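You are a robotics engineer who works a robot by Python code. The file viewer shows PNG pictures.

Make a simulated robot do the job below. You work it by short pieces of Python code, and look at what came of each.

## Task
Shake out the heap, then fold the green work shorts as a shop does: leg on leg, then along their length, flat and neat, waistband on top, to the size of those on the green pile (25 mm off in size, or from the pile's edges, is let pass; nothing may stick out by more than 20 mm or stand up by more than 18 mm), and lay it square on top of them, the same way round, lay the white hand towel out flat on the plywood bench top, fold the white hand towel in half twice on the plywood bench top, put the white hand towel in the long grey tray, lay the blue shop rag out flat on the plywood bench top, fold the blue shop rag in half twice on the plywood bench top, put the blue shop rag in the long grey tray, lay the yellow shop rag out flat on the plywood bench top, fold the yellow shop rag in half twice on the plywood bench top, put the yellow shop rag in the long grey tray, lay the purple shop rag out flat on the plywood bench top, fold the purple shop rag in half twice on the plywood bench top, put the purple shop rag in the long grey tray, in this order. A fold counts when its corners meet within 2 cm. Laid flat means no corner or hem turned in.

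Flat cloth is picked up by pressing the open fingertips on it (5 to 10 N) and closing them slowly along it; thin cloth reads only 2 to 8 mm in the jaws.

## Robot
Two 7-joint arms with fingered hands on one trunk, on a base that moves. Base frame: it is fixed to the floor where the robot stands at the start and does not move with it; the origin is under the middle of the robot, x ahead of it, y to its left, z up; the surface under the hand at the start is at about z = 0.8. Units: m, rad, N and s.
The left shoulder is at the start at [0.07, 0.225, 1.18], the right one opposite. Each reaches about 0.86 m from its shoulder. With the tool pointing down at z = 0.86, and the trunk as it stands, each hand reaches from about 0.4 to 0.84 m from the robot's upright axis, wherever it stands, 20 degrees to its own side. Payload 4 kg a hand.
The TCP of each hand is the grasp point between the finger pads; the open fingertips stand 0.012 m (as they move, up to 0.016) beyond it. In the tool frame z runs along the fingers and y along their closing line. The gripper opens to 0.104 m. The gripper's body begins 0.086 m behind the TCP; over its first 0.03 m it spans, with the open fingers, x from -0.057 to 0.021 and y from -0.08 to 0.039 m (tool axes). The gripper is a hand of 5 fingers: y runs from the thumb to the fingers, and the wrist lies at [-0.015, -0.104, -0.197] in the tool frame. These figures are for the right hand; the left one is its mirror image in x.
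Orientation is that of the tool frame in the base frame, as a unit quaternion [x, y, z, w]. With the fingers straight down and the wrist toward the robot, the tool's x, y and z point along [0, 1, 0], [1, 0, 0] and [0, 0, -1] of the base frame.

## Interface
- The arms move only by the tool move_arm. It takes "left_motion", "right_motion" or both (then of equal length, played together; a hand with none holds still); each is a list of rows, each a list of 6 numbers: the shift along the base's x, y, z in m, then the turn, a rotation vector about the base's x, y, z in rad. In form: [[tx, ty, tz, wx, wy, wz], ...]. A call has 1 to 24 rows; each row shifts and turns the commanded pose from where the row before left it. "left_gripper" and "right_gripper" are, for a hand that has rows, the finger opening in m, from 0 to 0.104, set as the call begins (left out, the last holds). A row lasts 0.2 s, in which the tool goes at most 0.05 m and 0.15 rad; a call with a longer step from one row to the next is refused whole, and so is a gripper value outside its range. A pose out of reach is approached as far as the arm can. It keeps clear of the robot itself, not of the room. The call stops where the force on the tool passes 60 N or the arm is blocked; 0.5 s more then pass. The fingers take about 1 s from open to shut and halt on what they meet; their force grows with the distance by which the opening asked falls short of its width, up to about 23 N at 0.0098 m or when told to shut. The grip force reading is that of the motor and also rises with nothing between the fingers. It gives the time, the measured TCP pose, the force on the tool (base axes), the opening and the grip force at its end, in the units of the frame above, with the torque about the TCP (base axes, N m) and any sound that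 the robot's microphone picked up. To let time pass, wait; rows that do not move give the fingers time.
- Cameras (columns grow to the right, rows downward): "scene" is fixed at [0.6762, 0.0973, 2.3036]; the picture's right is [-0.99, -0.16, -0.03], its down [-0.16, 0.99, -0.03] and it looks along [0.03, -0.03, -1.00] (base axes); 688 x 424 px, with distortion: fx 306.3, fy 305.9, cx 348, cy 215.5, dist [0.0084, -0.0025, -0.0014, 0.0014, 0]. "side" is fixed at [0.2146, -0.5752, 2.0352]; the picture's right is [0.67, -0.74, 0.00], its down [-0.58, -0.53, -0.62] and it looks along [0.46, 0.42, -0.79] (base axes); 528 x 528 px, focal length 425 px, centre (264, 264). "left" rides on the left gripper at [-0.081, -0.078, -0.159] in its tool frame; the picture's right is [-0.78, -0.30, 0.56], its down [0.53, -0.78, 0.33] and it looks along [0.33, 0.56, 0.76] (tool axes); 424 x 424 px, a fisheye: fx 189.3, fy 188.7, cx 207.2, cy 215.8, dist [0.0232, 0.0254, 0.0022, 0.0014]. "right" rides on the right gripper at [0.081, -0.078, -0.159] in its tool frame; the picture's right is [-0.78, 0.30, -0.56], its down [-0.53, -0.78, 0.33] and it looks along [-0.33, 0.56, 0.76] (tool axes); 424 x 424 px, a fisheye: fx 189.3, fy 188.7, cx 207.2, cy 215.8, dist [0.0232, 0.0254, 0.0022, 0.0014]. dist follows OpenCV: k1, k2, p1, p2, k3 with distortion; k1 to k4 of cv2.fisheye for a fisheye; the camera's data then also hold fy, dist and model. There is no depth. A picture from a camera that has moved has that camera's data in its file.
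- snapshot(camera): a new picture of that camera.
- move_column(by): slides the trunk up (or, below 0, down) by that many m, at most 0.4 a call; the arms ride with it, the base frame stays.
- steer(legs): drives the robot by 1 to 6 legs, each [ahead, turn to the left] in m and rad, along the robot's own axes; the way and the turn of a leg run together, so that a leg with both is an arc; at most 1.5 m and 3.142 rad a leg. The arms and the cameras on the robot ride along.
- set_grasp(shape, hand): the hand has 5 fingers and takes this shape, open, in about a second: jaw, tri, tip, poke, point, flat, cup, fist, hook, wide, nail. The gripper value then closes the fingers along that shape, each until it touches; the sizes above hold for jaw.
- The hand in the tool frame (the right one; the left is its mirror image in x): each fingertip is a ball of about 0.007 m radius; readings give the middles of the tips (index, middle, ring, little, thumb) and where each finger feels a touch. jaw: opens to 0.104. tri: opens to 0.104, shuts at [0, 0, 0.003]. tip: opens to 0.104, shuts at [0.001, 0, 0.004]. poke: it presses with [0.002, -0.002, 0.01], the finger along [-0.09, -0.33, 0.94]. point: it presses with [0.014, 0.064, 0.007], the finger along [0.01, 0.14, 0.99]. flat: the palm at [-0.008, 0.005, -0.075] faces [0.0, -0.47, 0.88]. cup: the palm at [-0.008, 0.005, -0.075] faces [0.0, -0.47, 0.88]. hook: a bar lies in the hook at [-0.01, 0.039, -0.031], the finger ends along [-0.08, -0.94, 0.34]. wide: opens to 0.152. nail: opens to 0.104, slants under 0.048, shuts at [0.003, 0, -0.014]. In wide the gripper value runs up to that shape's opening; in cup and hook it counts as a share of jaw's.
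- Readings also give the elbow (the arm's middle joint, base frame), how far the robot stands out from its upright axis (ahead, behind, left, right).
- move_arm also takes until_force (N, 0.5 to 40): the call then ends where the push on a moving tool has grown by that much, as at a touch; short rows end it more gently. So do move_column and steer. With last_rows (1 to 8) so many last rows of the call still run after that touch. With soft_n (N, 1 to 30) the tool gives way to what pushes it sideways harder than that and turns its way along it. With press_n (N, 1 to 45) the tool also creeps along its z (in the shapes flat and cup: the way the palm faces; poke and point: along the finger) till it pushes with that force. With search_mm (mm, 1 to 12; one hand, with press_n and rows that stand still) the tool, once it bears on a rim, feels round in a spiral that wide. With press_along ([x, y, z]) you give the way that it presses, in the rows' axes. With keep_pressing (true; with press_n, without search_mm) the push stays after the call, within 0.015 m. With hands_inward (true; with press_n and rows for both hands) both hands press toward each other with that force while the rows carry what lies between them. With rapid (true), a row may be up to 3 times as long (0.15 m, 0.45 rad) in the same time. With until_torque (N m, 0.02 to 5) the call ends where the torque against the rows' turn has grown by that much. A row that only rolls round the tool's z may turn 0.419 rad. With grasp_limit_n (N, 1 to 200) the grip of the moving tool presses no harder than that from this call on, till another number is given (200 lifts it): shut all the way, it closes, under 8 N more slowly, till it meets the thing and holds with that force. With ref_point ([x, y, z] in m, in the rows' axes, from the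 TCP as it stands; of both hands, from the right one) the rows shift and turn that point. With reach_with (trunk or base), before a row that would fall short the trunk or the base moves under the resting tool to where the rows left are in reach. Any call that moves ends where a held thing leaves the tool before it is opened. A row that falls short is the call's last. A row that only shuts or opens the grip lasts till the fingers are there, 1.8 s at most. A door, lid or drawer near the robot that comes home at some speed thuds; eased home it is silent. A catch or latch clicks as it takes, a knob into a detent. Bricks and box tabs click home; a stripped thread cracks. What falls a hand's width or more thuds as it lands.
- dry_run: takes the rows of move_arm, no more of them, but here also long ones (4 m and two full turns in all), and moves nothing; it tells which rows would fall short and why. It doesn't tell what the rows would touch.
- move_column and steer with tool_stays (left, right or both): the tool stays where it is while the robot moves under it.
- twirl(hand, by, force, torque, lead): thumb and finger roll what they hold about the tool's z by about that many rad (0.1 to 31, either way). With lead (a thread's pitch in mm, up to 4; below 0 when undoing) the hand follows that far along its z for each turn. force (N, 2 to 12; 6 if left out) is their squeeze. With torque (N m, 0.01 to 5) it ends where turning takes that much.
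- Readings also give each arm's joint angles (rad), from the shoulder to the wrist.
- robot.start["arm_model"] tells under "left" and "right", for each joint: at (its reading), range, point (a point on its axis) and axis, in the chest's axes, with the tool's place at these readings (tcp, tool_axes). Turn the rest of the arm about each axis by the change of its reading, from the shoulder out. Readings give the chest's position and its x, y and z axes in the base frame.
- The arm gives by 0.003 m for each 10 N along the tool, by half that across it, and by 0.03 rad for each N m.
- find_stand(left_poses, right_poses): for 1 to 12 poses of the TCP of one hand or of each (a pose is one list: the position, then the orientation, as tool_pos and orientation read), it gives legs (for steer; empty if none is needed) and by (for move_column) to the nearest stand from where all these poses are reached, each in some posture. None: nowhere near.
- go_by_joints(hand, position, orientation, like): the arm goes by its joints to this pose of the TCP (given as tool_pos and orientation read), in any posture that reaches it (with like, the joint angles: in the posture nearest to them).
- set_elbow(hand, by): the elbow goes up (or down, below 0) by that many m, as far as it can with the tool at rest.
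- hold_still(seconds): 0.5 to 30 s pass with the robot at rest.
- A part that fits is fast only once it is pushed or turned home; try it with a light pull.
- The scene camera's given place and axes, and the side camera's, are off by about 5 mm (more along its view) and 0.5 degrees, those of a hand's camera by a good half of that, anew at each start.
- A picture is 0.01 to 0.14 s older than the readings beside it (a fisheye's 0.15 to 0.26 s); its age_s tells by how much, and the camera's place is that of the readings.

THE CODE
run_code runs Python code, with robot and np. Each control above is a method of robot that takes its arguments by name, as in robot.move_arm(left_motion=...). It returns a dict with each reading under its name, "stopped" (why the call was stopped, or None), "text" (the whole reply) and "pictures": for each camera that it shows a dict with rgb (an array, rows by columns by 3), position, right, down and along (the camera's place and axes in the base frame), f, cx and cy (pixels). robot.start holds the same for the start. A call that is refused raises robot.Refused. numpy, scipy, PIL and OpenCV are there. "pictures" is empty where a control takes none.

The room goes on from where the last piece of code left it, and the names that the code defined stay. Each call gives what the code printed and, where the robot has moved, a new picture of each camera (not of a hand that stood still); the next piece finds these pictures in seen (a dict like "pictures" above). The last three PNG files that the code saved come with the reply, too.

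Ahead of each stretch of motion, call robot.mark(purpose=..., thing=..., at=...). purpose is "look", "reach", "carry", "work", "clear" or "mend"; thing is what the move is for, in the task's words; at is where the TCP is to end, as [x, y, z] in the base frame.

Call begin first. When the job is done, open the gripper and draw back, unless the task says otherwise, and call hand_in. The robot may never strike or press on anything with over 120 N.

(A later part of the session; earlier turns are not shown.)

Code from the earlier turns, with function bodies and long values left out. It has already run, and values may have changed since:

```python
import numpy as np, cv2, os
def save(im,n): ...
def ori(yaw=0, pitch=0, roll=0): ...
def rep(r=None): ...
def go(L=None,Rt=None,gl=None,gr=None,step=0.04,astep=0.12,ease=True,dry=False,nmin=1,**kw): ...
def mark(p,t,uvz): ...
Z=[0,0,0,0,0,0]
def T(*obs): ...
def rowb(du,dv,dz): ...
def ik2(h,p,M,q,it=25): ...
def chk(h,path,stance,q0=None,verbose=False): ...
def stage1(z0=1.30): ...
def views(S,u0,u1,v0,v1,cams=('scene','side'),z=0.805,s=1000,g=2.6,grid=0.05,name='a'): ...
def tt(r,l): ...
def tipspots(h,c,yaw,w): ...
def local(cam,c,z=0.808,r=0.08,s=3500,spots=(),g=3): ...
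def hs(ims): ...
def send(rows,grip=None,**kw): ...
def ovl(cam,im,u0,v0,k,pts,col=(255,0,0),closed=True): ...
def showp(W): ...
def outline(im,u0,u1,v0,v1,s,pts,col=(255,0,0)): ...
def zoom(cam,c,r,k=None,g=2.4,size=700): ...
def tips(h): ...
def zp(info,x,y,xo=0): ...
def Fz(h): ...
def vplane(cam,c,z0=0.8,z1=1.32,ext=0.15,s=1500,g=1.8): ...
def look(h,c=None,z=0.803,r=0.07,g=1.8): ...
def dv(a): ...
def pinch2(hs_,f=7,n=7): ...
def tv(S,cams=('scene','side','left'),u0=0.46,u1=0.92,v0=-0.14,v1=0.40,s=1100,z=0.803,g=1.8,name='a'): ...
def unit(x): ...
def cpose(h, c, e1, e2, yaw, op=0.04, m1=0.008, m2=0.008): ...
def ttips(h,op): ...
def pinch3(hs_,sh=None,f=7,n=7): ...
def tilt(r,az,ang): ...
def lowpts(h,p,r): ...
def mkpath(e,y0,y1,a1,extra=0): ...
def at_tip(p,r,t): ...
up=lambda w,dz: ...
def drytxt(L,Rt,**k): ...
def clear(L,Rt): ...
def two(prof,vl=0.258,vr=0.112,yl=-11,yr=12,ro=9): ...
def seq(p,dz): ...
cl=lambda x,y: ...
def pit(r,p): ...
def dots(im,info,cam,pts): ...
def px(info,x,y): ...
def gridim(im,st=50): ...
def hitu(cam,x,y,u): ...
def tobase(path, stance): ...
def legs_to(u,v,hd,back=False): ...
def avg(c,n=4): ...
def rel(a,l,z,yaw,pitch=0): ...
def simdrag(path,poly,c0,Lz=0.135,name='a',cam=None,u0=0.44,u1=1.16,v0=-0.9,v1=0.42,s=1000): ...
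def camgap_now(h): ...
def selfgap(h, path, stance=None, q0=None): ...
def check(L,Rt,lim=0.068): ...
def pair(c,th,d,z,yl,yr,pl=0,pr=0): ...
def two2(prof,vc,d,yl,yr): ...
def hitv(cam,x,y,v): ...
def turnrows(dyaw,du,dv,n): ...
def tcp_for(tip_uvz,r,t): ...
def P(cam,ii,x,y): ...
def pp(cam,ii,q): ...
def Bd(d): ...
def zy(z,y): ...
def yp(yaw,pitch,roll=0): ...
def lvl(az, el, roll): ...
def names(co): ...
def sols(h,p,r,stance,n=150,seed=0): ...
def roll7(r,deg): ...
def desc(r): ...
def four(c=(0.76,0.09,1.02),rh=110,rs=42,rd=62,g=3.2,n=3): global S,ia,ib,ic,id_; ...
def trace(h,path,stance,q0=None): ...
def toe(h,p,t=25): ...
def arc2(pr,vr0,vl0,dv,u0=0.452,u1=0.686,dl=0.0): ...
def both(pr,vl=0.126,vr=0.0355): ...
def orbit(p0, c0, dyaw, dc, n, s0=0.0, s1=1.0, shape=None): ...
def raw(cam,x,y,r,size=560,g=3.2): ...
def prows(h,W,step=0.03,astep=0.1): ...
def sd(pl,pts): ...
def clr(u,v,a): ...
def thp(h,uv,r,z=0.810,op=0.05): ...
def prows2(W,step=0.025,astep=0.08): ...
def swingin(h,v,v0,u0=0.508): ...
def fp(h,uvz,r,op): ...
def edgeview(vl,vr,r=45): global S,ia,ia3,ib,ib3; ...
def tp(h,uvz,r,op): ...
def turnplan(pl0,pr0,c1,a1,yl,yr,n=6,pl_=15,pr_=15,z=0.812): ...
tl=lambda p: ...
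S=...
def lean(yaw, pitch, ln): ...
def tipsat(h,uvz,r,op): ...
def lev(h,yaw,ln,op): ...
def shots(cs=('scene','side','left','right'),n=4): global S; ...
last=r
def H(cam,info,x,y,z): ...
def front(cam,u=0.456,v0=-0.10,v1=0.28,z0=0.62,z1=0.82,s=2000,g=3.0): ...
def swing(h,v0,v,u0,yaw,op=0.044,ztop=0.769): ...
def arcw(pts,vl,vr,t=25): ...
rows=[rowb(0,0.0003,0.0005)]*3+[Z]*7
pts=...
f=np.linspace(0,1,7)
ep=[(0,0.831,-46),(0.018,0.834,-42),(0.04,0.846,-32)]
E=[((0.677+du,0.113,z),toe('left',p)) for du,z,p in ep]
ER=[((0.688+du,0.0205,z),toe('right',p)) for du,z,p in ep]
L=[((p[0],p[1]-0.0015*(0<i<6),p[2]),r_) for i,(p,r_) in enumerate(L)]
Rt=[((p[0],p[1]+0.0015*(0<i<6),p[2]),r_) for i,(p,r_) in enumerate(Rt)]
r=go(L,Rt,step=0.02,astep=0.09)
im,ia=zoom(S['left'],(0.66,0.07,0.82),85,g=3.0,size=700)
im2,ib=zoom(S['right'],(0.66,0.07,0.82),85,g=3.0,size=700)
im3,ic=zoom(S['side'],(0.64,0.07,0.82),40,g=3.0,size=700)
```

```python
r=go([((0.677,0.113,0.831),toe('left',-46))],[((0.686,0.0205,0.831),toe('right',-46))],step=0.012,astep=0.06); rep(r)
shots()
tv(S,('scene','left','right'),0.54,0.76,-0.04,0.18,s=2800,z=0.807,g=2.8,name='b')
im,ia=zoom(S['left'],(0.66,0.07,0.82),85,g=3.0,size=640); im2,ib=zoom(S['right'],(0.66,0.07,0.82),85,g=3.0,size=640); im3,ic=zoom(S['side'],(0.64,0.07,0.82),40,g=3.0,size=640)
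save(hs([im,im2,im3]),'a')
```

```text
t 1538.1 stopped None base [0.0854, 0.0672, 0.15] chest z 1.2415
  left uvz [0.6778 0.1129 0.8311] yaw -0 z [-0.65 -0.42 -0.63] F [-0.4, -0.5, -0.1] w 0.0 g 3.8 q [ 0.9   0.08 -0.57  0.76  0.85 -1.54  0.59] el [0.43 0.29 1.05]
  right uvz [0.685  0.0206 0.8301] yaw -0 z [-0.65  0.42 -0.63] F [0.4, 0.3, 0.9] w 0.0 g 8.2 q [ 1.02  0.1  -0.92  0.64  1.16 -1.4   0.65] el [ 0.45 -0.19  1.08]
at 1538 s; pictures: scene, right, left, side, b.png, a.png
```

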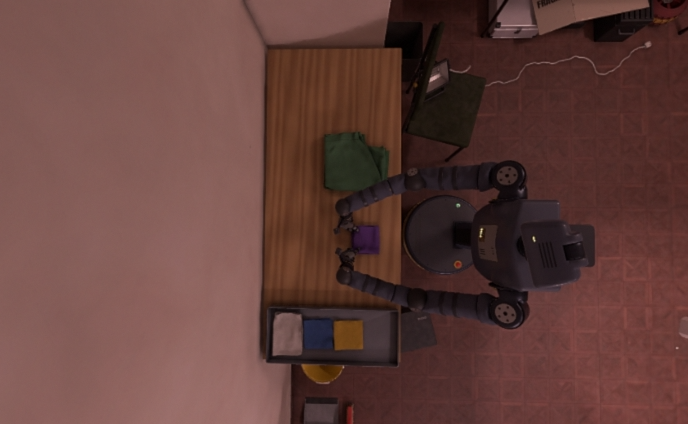

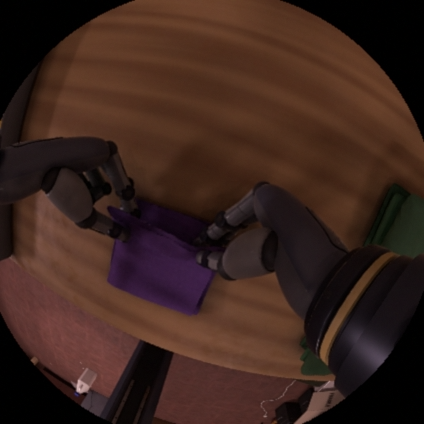

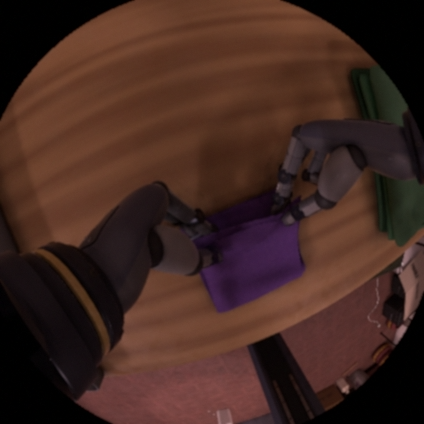

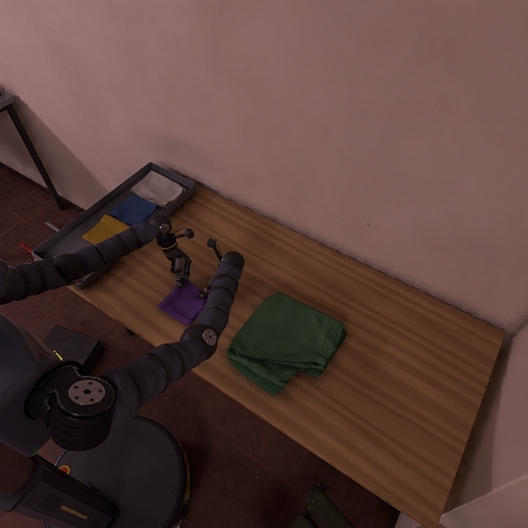

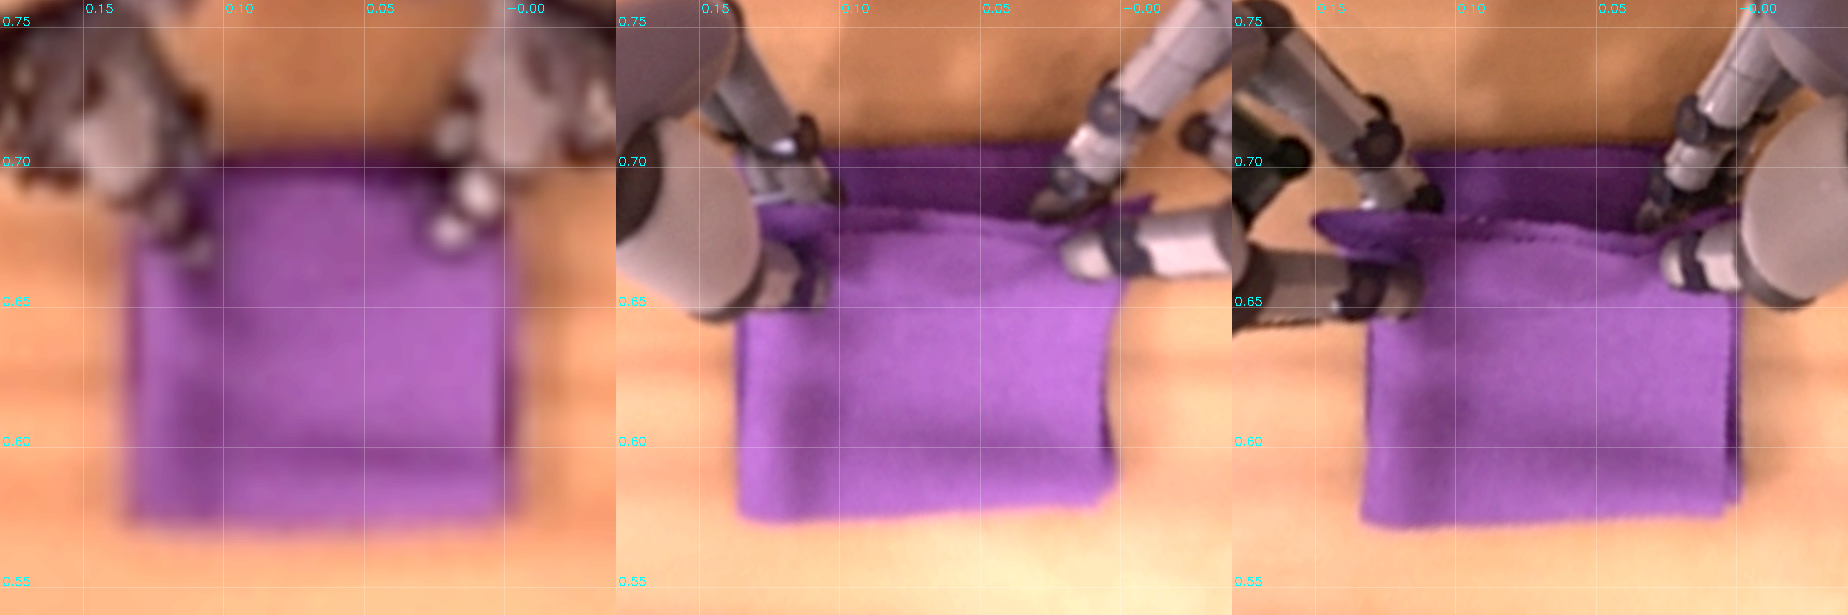

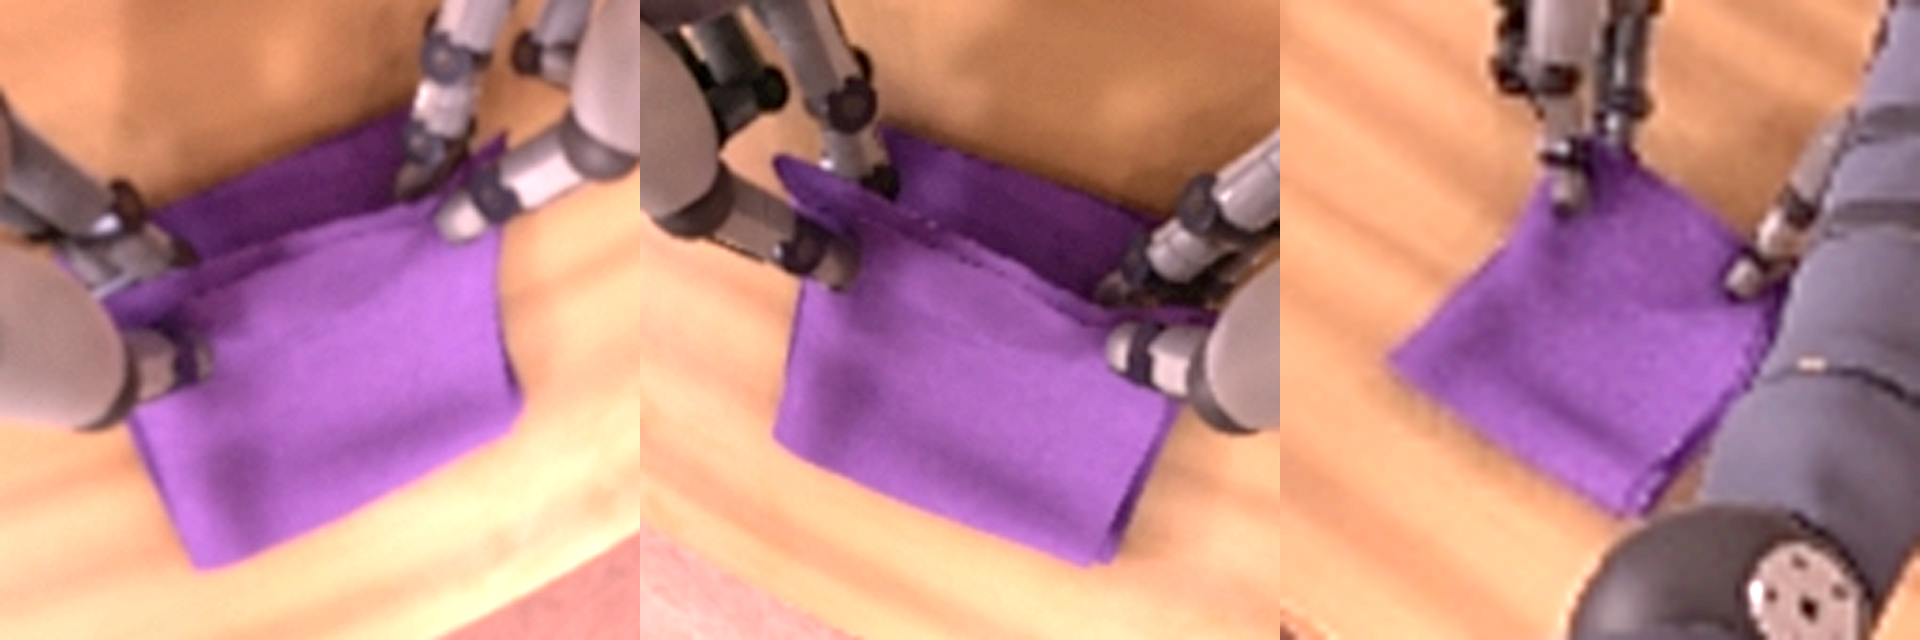

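```python
mark('clear','purple shop rag',(0.72,0.12,0.885))
r=send({'left':[rowb(0.0005,0,0)]*4,'right':[rowb(0.0003,0,0)]*4},{'left':0.022,'right':0.022})
ep=[(0.018,0.834,-42,0),(0.042,0.846,-32,0.002),(0.044,0.885,-12,0.012)]
E=[((0.679+du,0.113+dv,z),toe('left',p)) for du,z,p,dv in ep]; ER=[((0.687+du,0.0205-dv,z),toe('right',p)) for du,z,p,dv in ep]
r=go(E,ER,step=0.016,astep=0.09); rep(r)
shots()
tv(S,('scene','left','right'),0.54,0.76,-0.04,0.18,s=2800,z=0.807,g=2.8,name='b')
im,ia=zoom(S['left'],(0.66,0.07,0.81),70,g=3.0,size=640); im2,ib=zoom(S['right'],(0.66,0.07,0.81),70,g=3.0,size=640); im3,ic=zoom(S['side'],(0.64,0.07,0.81),40,g=3.0,size=640)
save(hs([im,im2,im3]),'a')
```

```text
t 1542.2 stopped None base [0.0854, 0.0672, 0.15] chest z 1.2413
  left uvz [0.7234 0.1254 0.8866] yaw 0 z [-0.19 -0.42 -0.89] F [-0.7, -0.9, -1.0] w 0.0221 g 0.1 q [ 0.71  0.26 -0.56  1.35  0.66 -1.28  0.67] el [0.38 0.35 1.01]
  right uvz [0.7294 0.0096 0.8836] yaw 0 z [-0.19  0.42 -0.89] F [0.7, 0.1, 0.0] w 0.022 g 0.1 q [ 0.9   0.37 -0.96  1.3   0.87 -1.09  0.89] el [ 0.42 -0.28  1.06]
at 1542 s; pictures: scene, right, left, side, b.png, a.png
```

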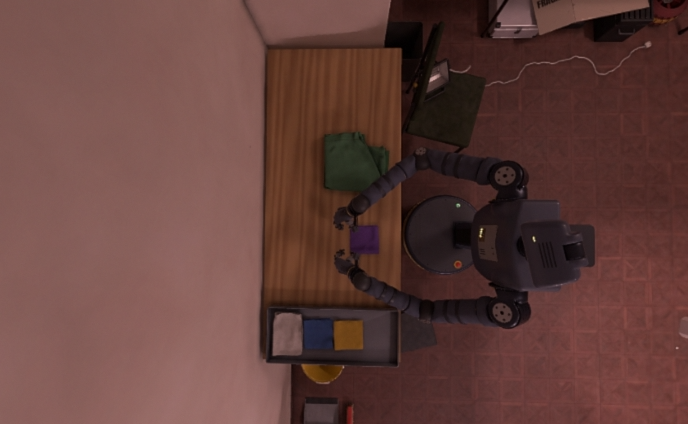

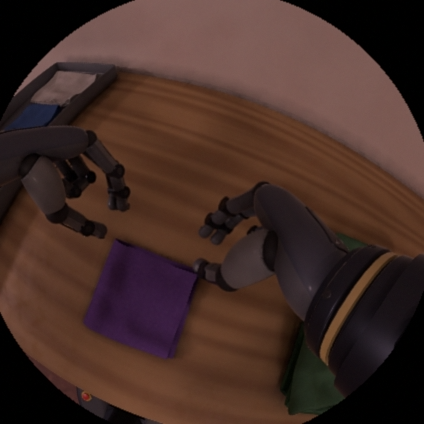

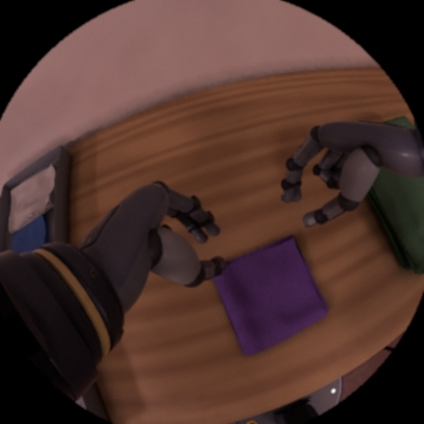

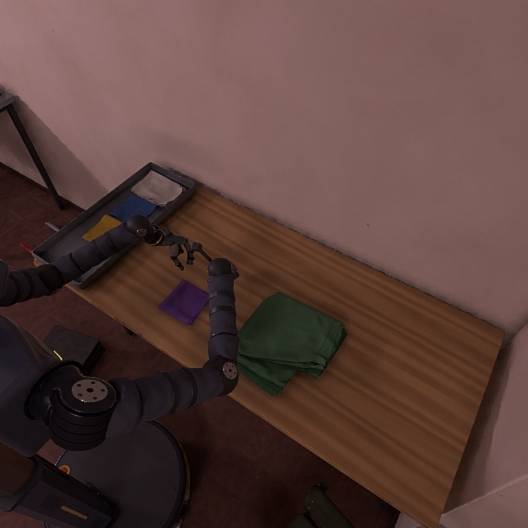

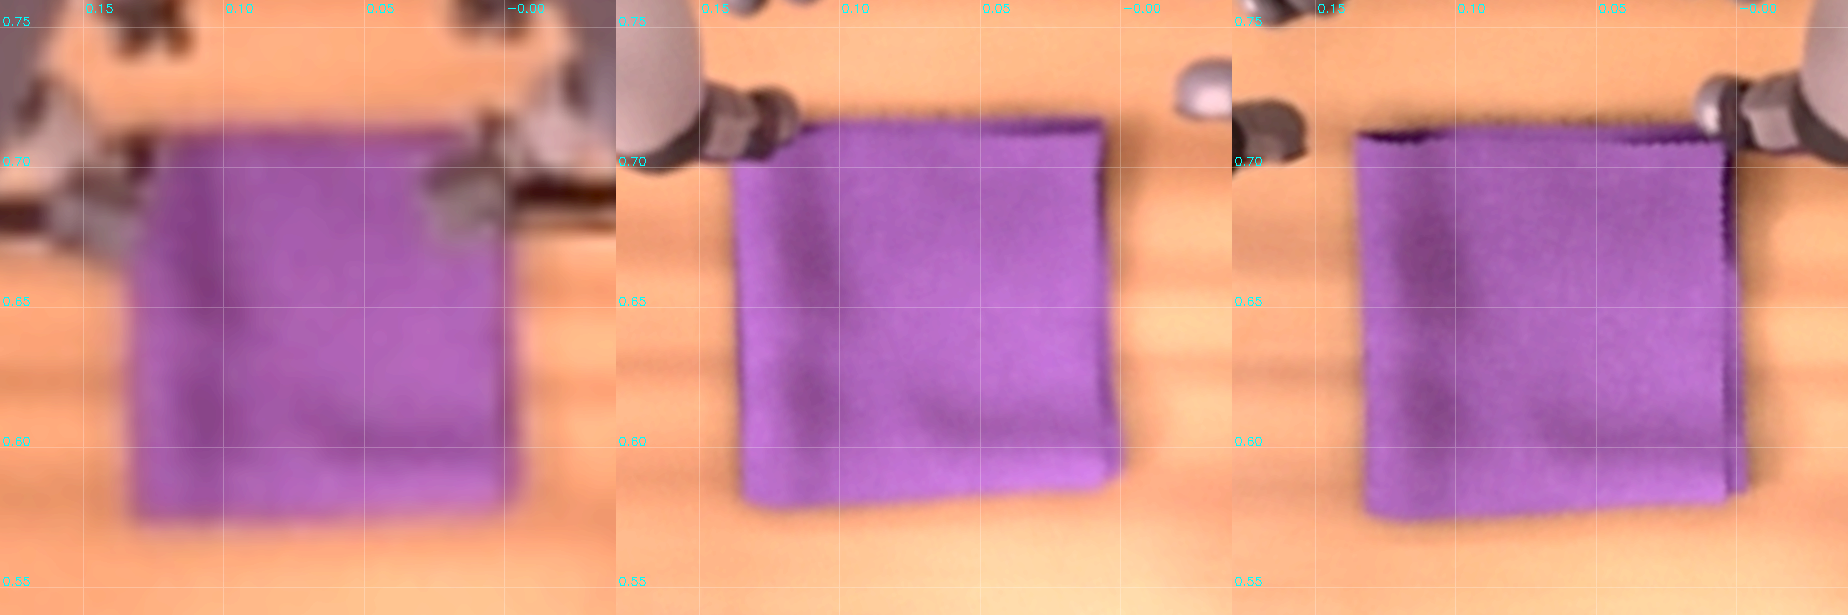

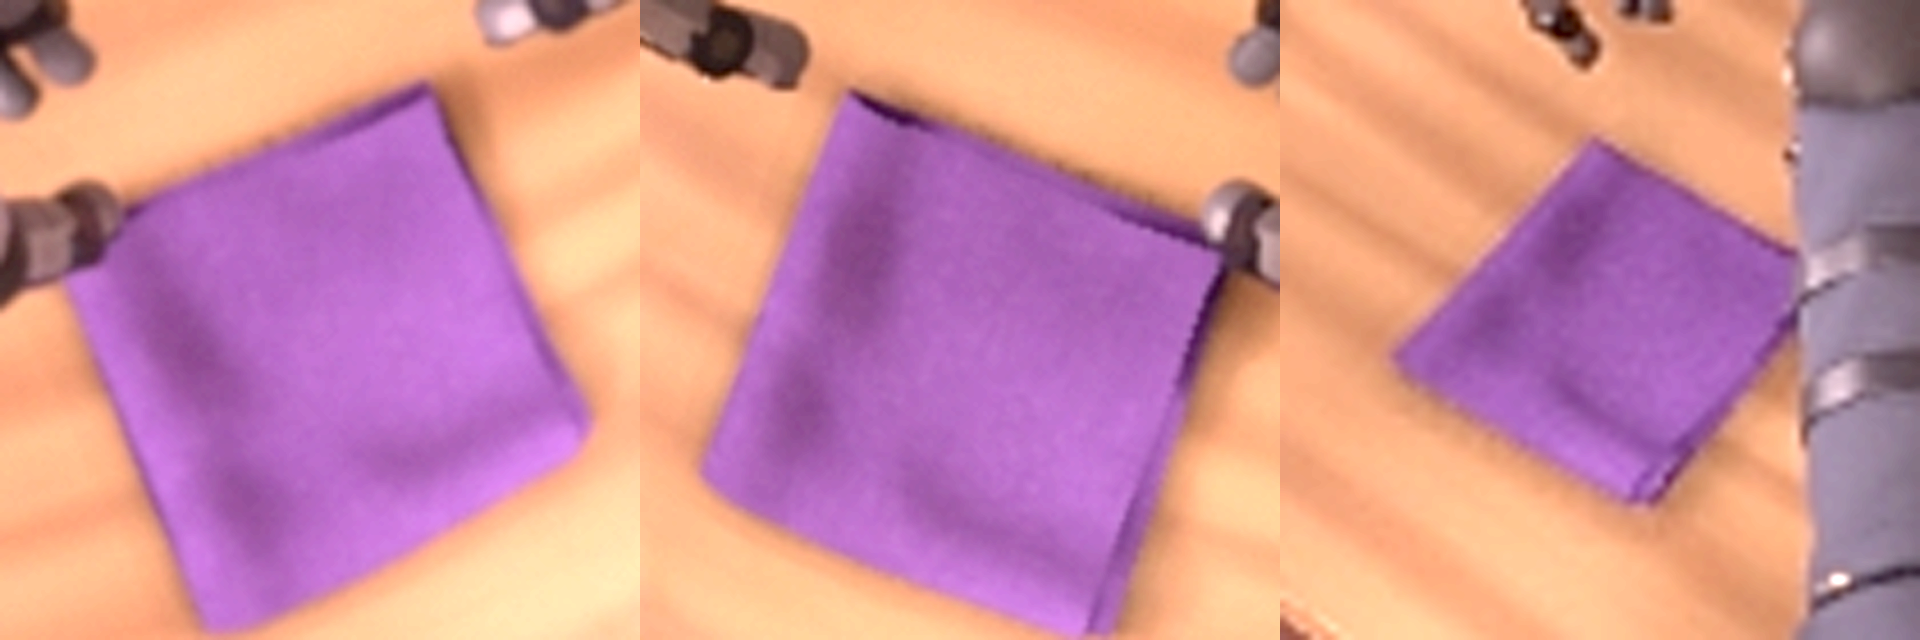

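```python
r=robot.hold_still(seconds=1.5)
vc=0.067; oL=0.054
L=[((0.64,0.16,0.915),toe('left',10,18)),((0.49,0.14,0.905),toe('left',42,12)),tp('left',(0.425,0.09,0.83),toe('left',68,7),oL),tp('left',(0.43,vc,0.785),toe('left',80,5),oL),tp('left',(0.4505,vc,0.781),toe('left',80,5),oL)]
Rt=[((0.72,0.0,0.895),ori(15,-5)),((0.68,0.02,0.895),ori(42)),((0.645,0.055,0.875),ori(62)),((0.634,vc+0.002,0.85),ori(68)),((0.634,vc+0.002,0.823),ori(68))]
ok=check(L,Rt); ok2=check(L+[L[-1]],Rt+[((0.498,vc+0.001,0.813),ori(68))])
if ok:
    mark('reach','purple shop rag',(0.634,vc,0.815))
    r=go(L,Rt,gl=oL,gr=0.045,step=0.03,astep=0.12); rep(r)
    print(np.round(tips('left')[[0,1,4]],4).tolist(), np.round(tips('right')[[0,1,4]],4).tolist())
```

```text
every row is in reach | left cam/forearm [0.107, 0.107, 0.107, 0.107, 0.107] | right cam/forearm [0.107, 0.107, 0.107, 0.107, 0.107] | hands 0.062
every row is in reach | left cam/forearm [0.107, 0.107, 0.107, 0.107, 0.107, 0.107] | right cam/forearm [0.107, 0.107, 0.107, 0.107, 0.107, 0.107] | hands 0.005
t 1547.7 stopped None base [0.0854, 0.0672, 0.15] chest z 1.2422
  left uvz [0.4533 0.0669 0.8166] yaw -2 z [ 0.98 -0.09 -0.17] F [0.8, -0.1, -0.4] w 0.0524 g 0.0 q [-0.17  0.19 -1.03  1.3  -2.34 -1.37  2.34] el [0.12 0.33 0.92]
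  right uvz [0.6341 0.0689 0.8228] yaw 68 z [-0.   -0.01 -1.  ] F [-0.3, -0.1, 0.8] w 0.0438 g 0.1 q [ 0.92  0.38 -1.28  1.39  1.17 -0.86 -0.31] el [ 0.42 -0.27  1.06]
[[0.4625, 0.0574, 0.8494], [0.4646, 0.0757, 0.8494], [0.4499, 0.0668, 0.7811]] [[0.637, 0.1006, 0.8184], [0.6517, 0.0931, 0.8185], [0.6234, 0.0411, 0.8195]]
at 1548 s; pictures: scene, right, left, side
```

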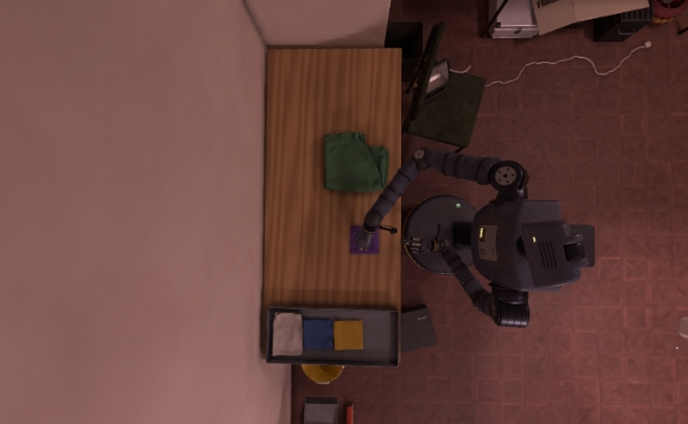

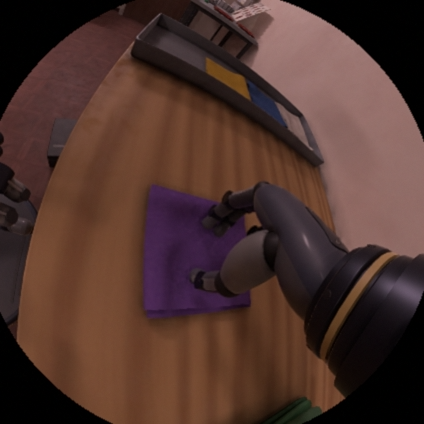

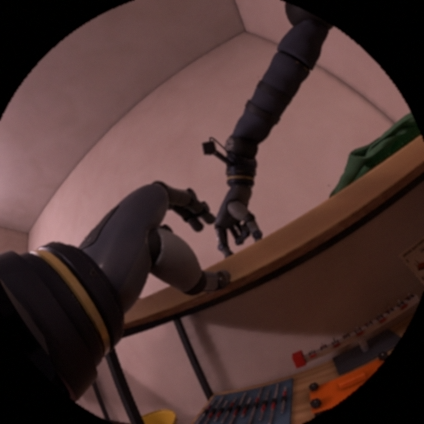

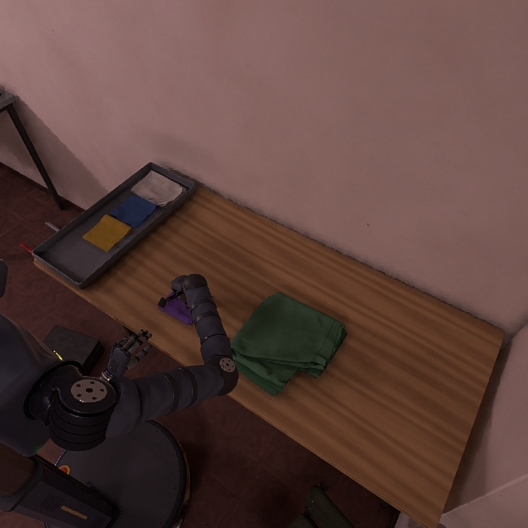

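```python
mark('work','purple shop rag',(0.499,0.0705,0.813))
rows=[rowb(0,0,-0.002)]*2+[Z]*5+[rowb(-0.008,0,0)]+[rowb(-0.016,0.0002,0)]*7+[rowb(-0.009,0,0),rowb(-0.005,0,0)]
r=send({'right':rows},press_n=2.5,press_along=[0,0,-1]); rep(r)
four((0.47,0.068,0.81),rh=110,rs=42,rd=62)
tv(S,('scene','right'),0.40,0.62,-0.04,0.18,s=2800,z=0.807,g=2.8,name='c')
```

```text
t 1551.6 stopped None base [0.0854, 0.0672, 0.15] chest z 1.2422
  left uvz [0.4538 0.0672 0.8167] yaw -2 z [ 0.98 -0.09 -0.17] F [-1.0, 0.5, 0.6] w 0.0524 g 0.1 q [-0.17  0.19 -1.02  1.3  -2.34 -1.36  2.33] el [0.12 0.33 0.92]
  right uvz [0.4989 0.0709 0.8143] yaw 68 z [-0.   -0.01 -1.  ] F [0.9, 0.9, 2.6] w 0.0459 g 0.0 q [ 0.72  0.53 -1.32  1.87  0.78 -0.93  0.07] el [ 0.36 -0.32  1.02]
at 1552 s; pictures: scene, right, side, a.png, b.png, c.png
```

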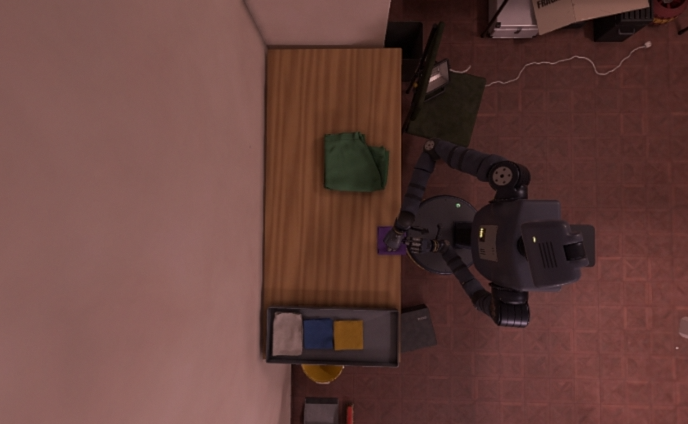

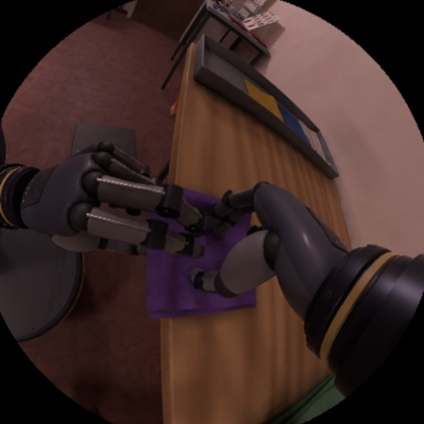

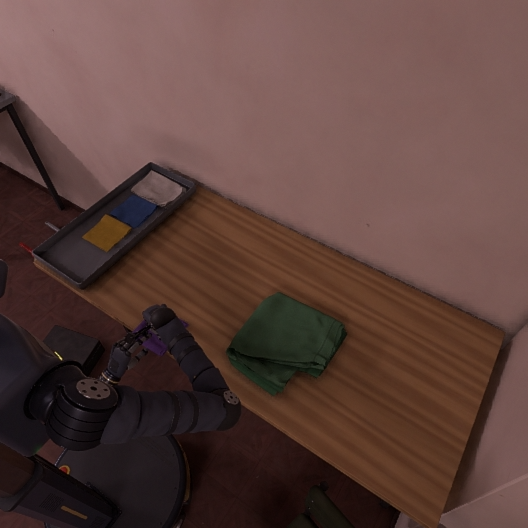

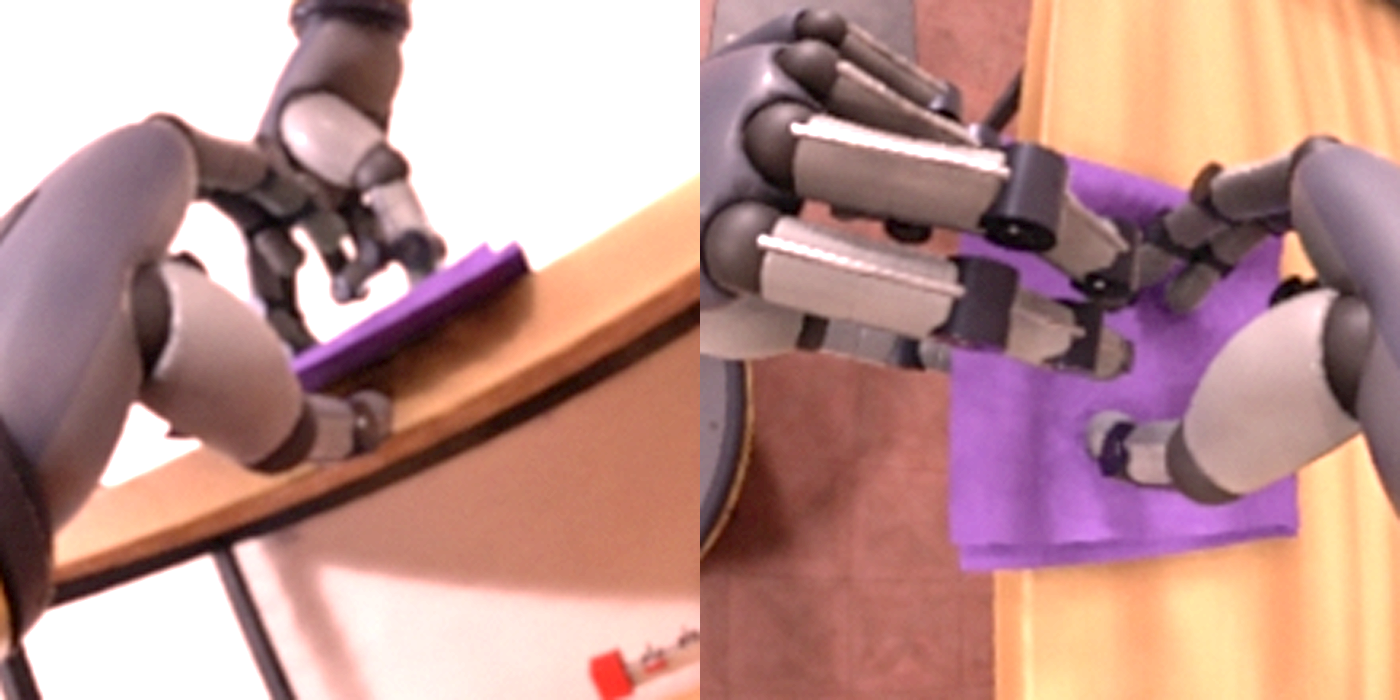

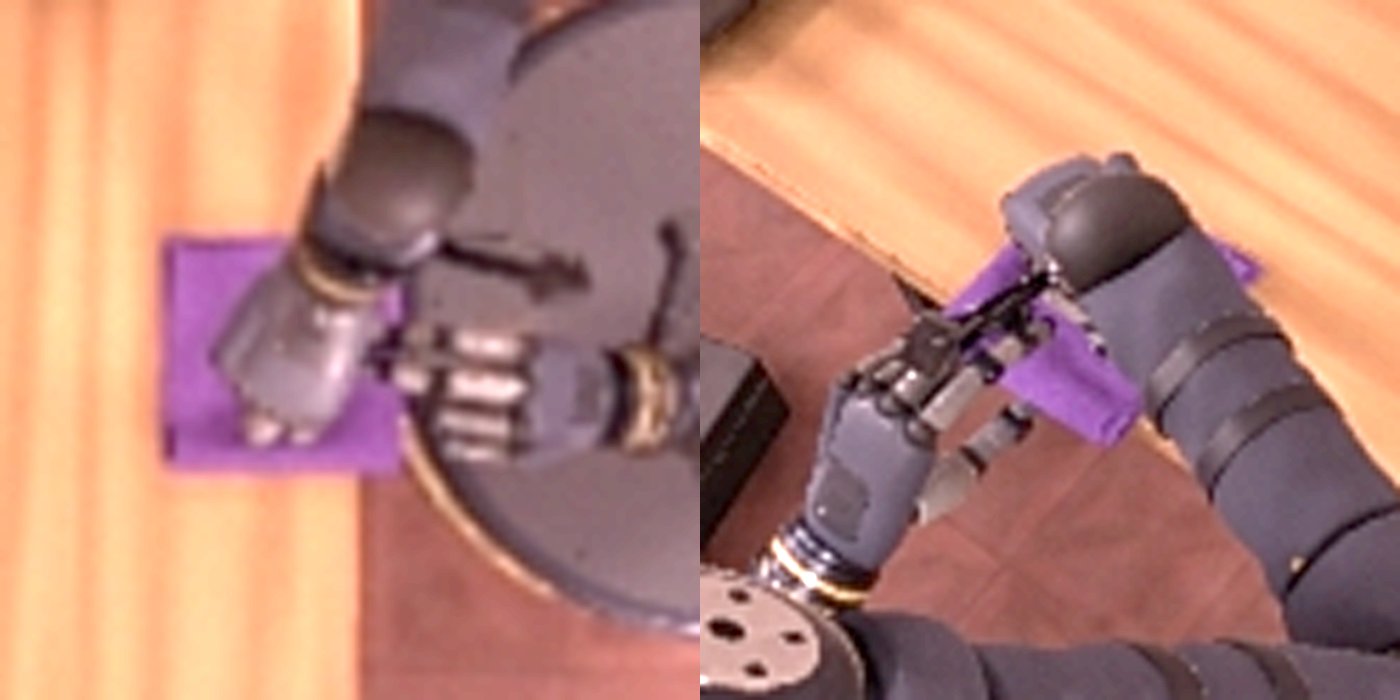

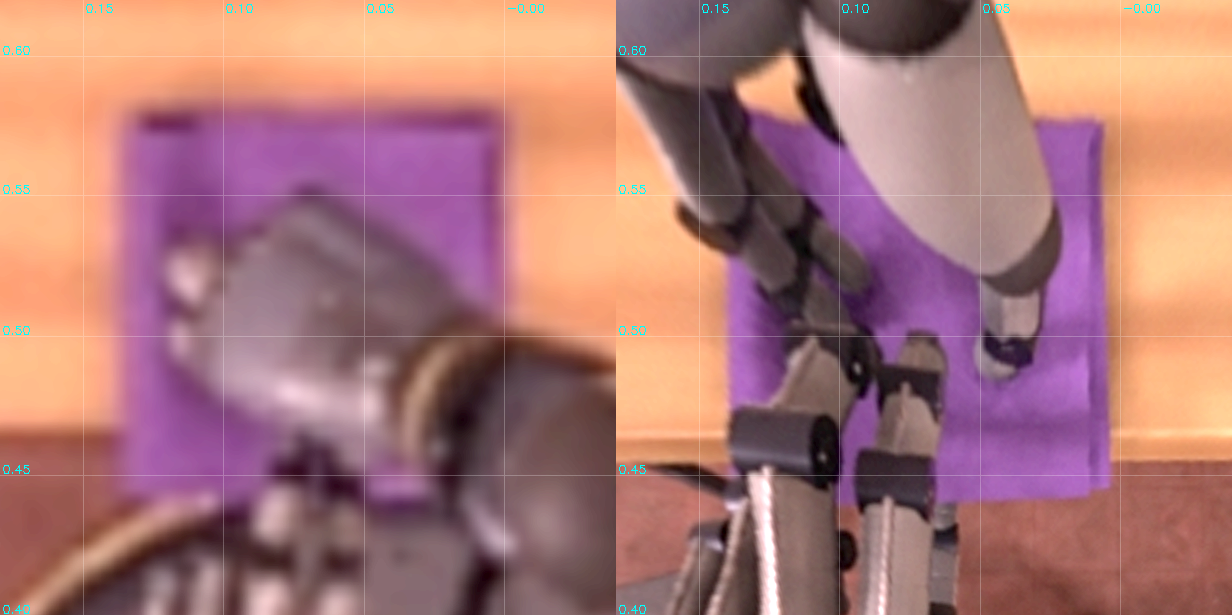

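```python
mark('reach','purple shop rag',(0.4535,0.069,0.811))
rows=[rowb(0,0.0004,-0.0011)]*5+[Z]*5
r=send({'left':rows},{'left':0.0},grasp_limit_n=8); rep(r); print(np.round(tips('left')[[0,1,4]],4).tolist())
mark('clear','purple shop rag',(0.575,0.03,0.92))
Rt1=[((0.502,0.071,0.835),ori(68)),((0.53,0.065,0.87),ori(66)),((0.575,0.03,0.92),ori(55))]
r=go(None,Rt1)
shots(('right','left'))
im,ia=zoom(S['right'],(0.50,0.07,0.81),70,g=3.0,size=700); im2,ib=zoom(S['left'],(0.455,0.06,0.805),70,g=3.4,size=700); save(hs([im,im2]),'a')
v0=0.069
peel=[((0.456,v0,0.845),tl(72)),((0.485,v0,0.905),tl(52)),((0.55,v0+0.01,0.965),tl(30))]
Rt2=[((0.60,-0.04,0.96),ori(42)),((0.60,-0.09,0.99),ori(30)),((0.58,-0.12,1.02),ori(25,10))]
print(check(peel,Rt2))
```

```text
t 1554.1 stopped None base [0.0854, 0.0672, 0.15] chest z 1.2422
  left uvz [0.4534 0.0702 0.8094] yaw -2 z [ 0.98 -0.09 -0.17] F [0.2, 0.6, -0.4] w 0.0 g 7.9 q [-0.16  0.19 -1.03  1.27 -2.34 -1.38  2.35] el [0.12 0.32 0.92]
  right uvz [0.498  0.0695 0.8142] yaw 68 z [-0.   -0.01 -1.  ] F [0.6, -0.9, 3.3] w 0.0429 g 0.1 q [ 0.72  0.53 -1.32  1.87  0.78 -0.93  0.08] el [ 0.36 -0.32  1.03]
[[0.4583, 0.0594, 0.812], [0.4603, 0.0783, 0.813], [0.456, 0.0689, 0.7967]]
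every row is in reach | left cam/forearm [0.107, 0.107, 0.107] | right cam/forearm [0.107, 0.107, 0.107] | hands 0.106
True
at 1556 s; pictures: scene, right, left, side, a.png
```

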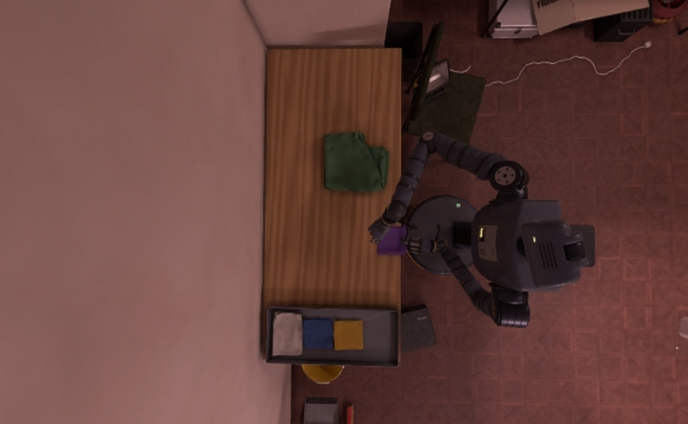

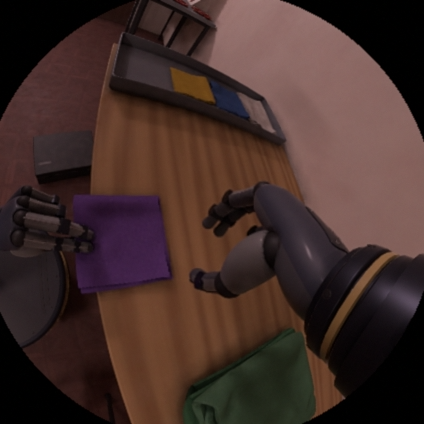

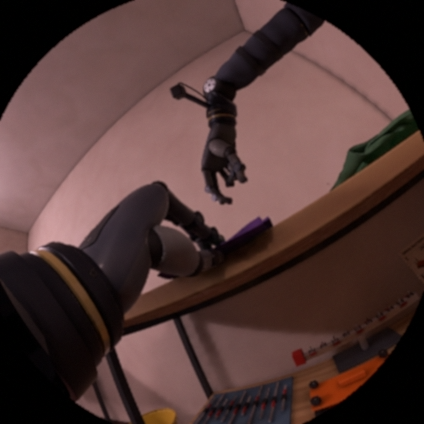

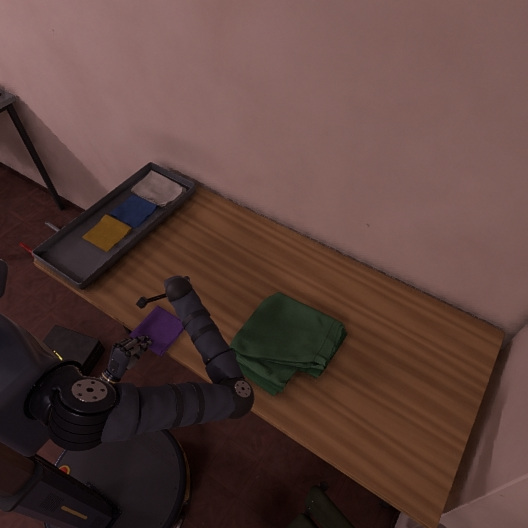

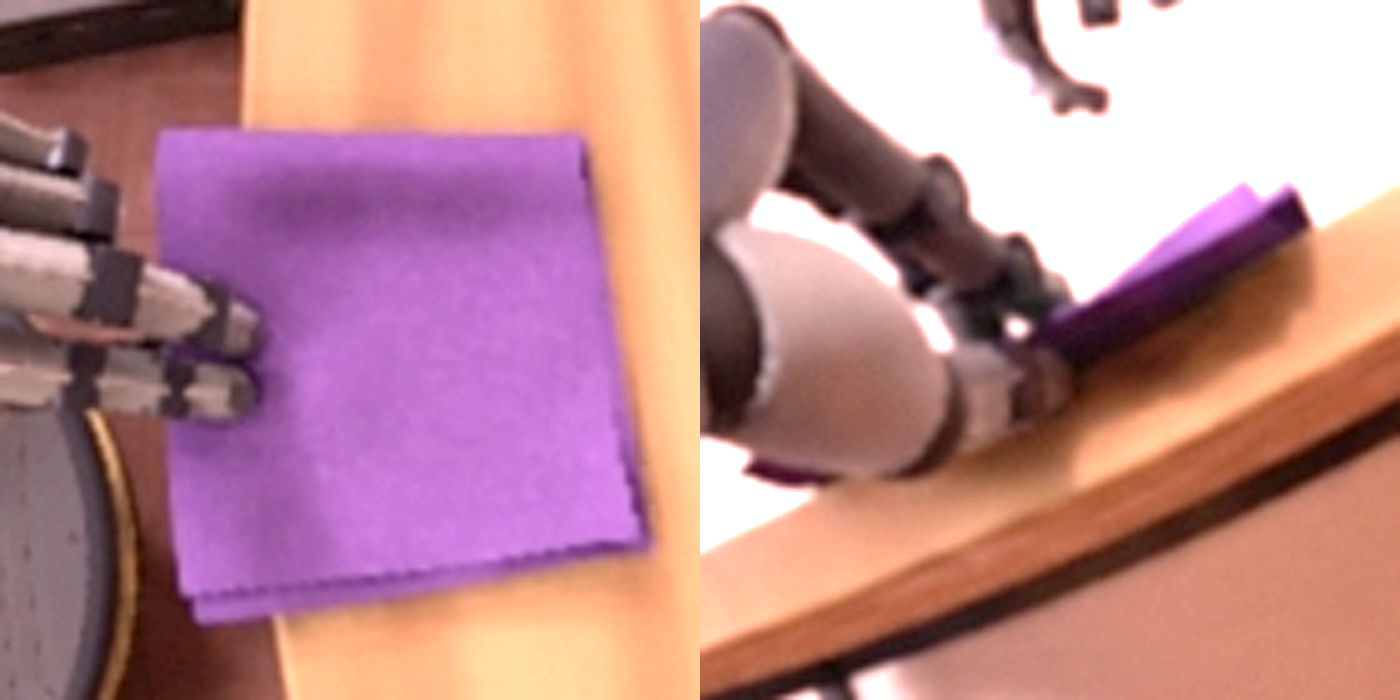

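```python
vt=0.523
mark('carry','purple shop rag',(0.50,vt,0.985))
carry=[((0.56,0.19,0.995),tl(10)),((0.535,0.385,1.0),tl(-12)),((0.50,vt,0.985),tl(-25))]
Rt3=[((0.56,-0.15,1.03),ori(22,12)),((0.54,-0.17,1.04),ori(20,14)),((0.52,-0.19,1.04),ori(18,15))]
if check(peel+carry,Rt2+Rt3):
    r=go(peel,Rt2,step=0.03,astep=0.1)
    r=go(carry,Rt3,gr=0.08,step=0.04,astep=0.1); rep(r)
    four((0.50,vt,0.92),rh=110,rs=50,rd=75)
```

```text
every row is in reach | left cam/forearm [0.107, 0.107, 0.107, 0.107, 0.107, 0.107] | right cam/forearm [0.107, 0.107, 0.107, 0.107, 0.107, 0.115] | hands 0.103
t 1561.7 stopped None base [0.0854, 0.0672, 0.15] chest z 1.2437
  left uvz [0.5    0.5226 0.9853] yaw -0 z [-0.42 -0.09 -0.9 ] F [-0.5, 0.4, 0.6] w 0.0 g 8.2 q [ 0.11  1.1   0.19  1.8   1.2  -1.73  0.18] el [0.2  0.57 1.1 ]
  right uvz [ 0.5209 -0.1904  1.0406] yaw 19 z [ 0.24  0.08 -0.97] F [1.0, 0.8, 0.0] w 0.0792 g 0.0 q [ 0.65  1.51 -0.81  2.51  0.71 -0.86  0.95] el [ 0.19 -0.5   1.23]
at 1563 s; pictures: scene, right, left, side, a.png, b.png
```

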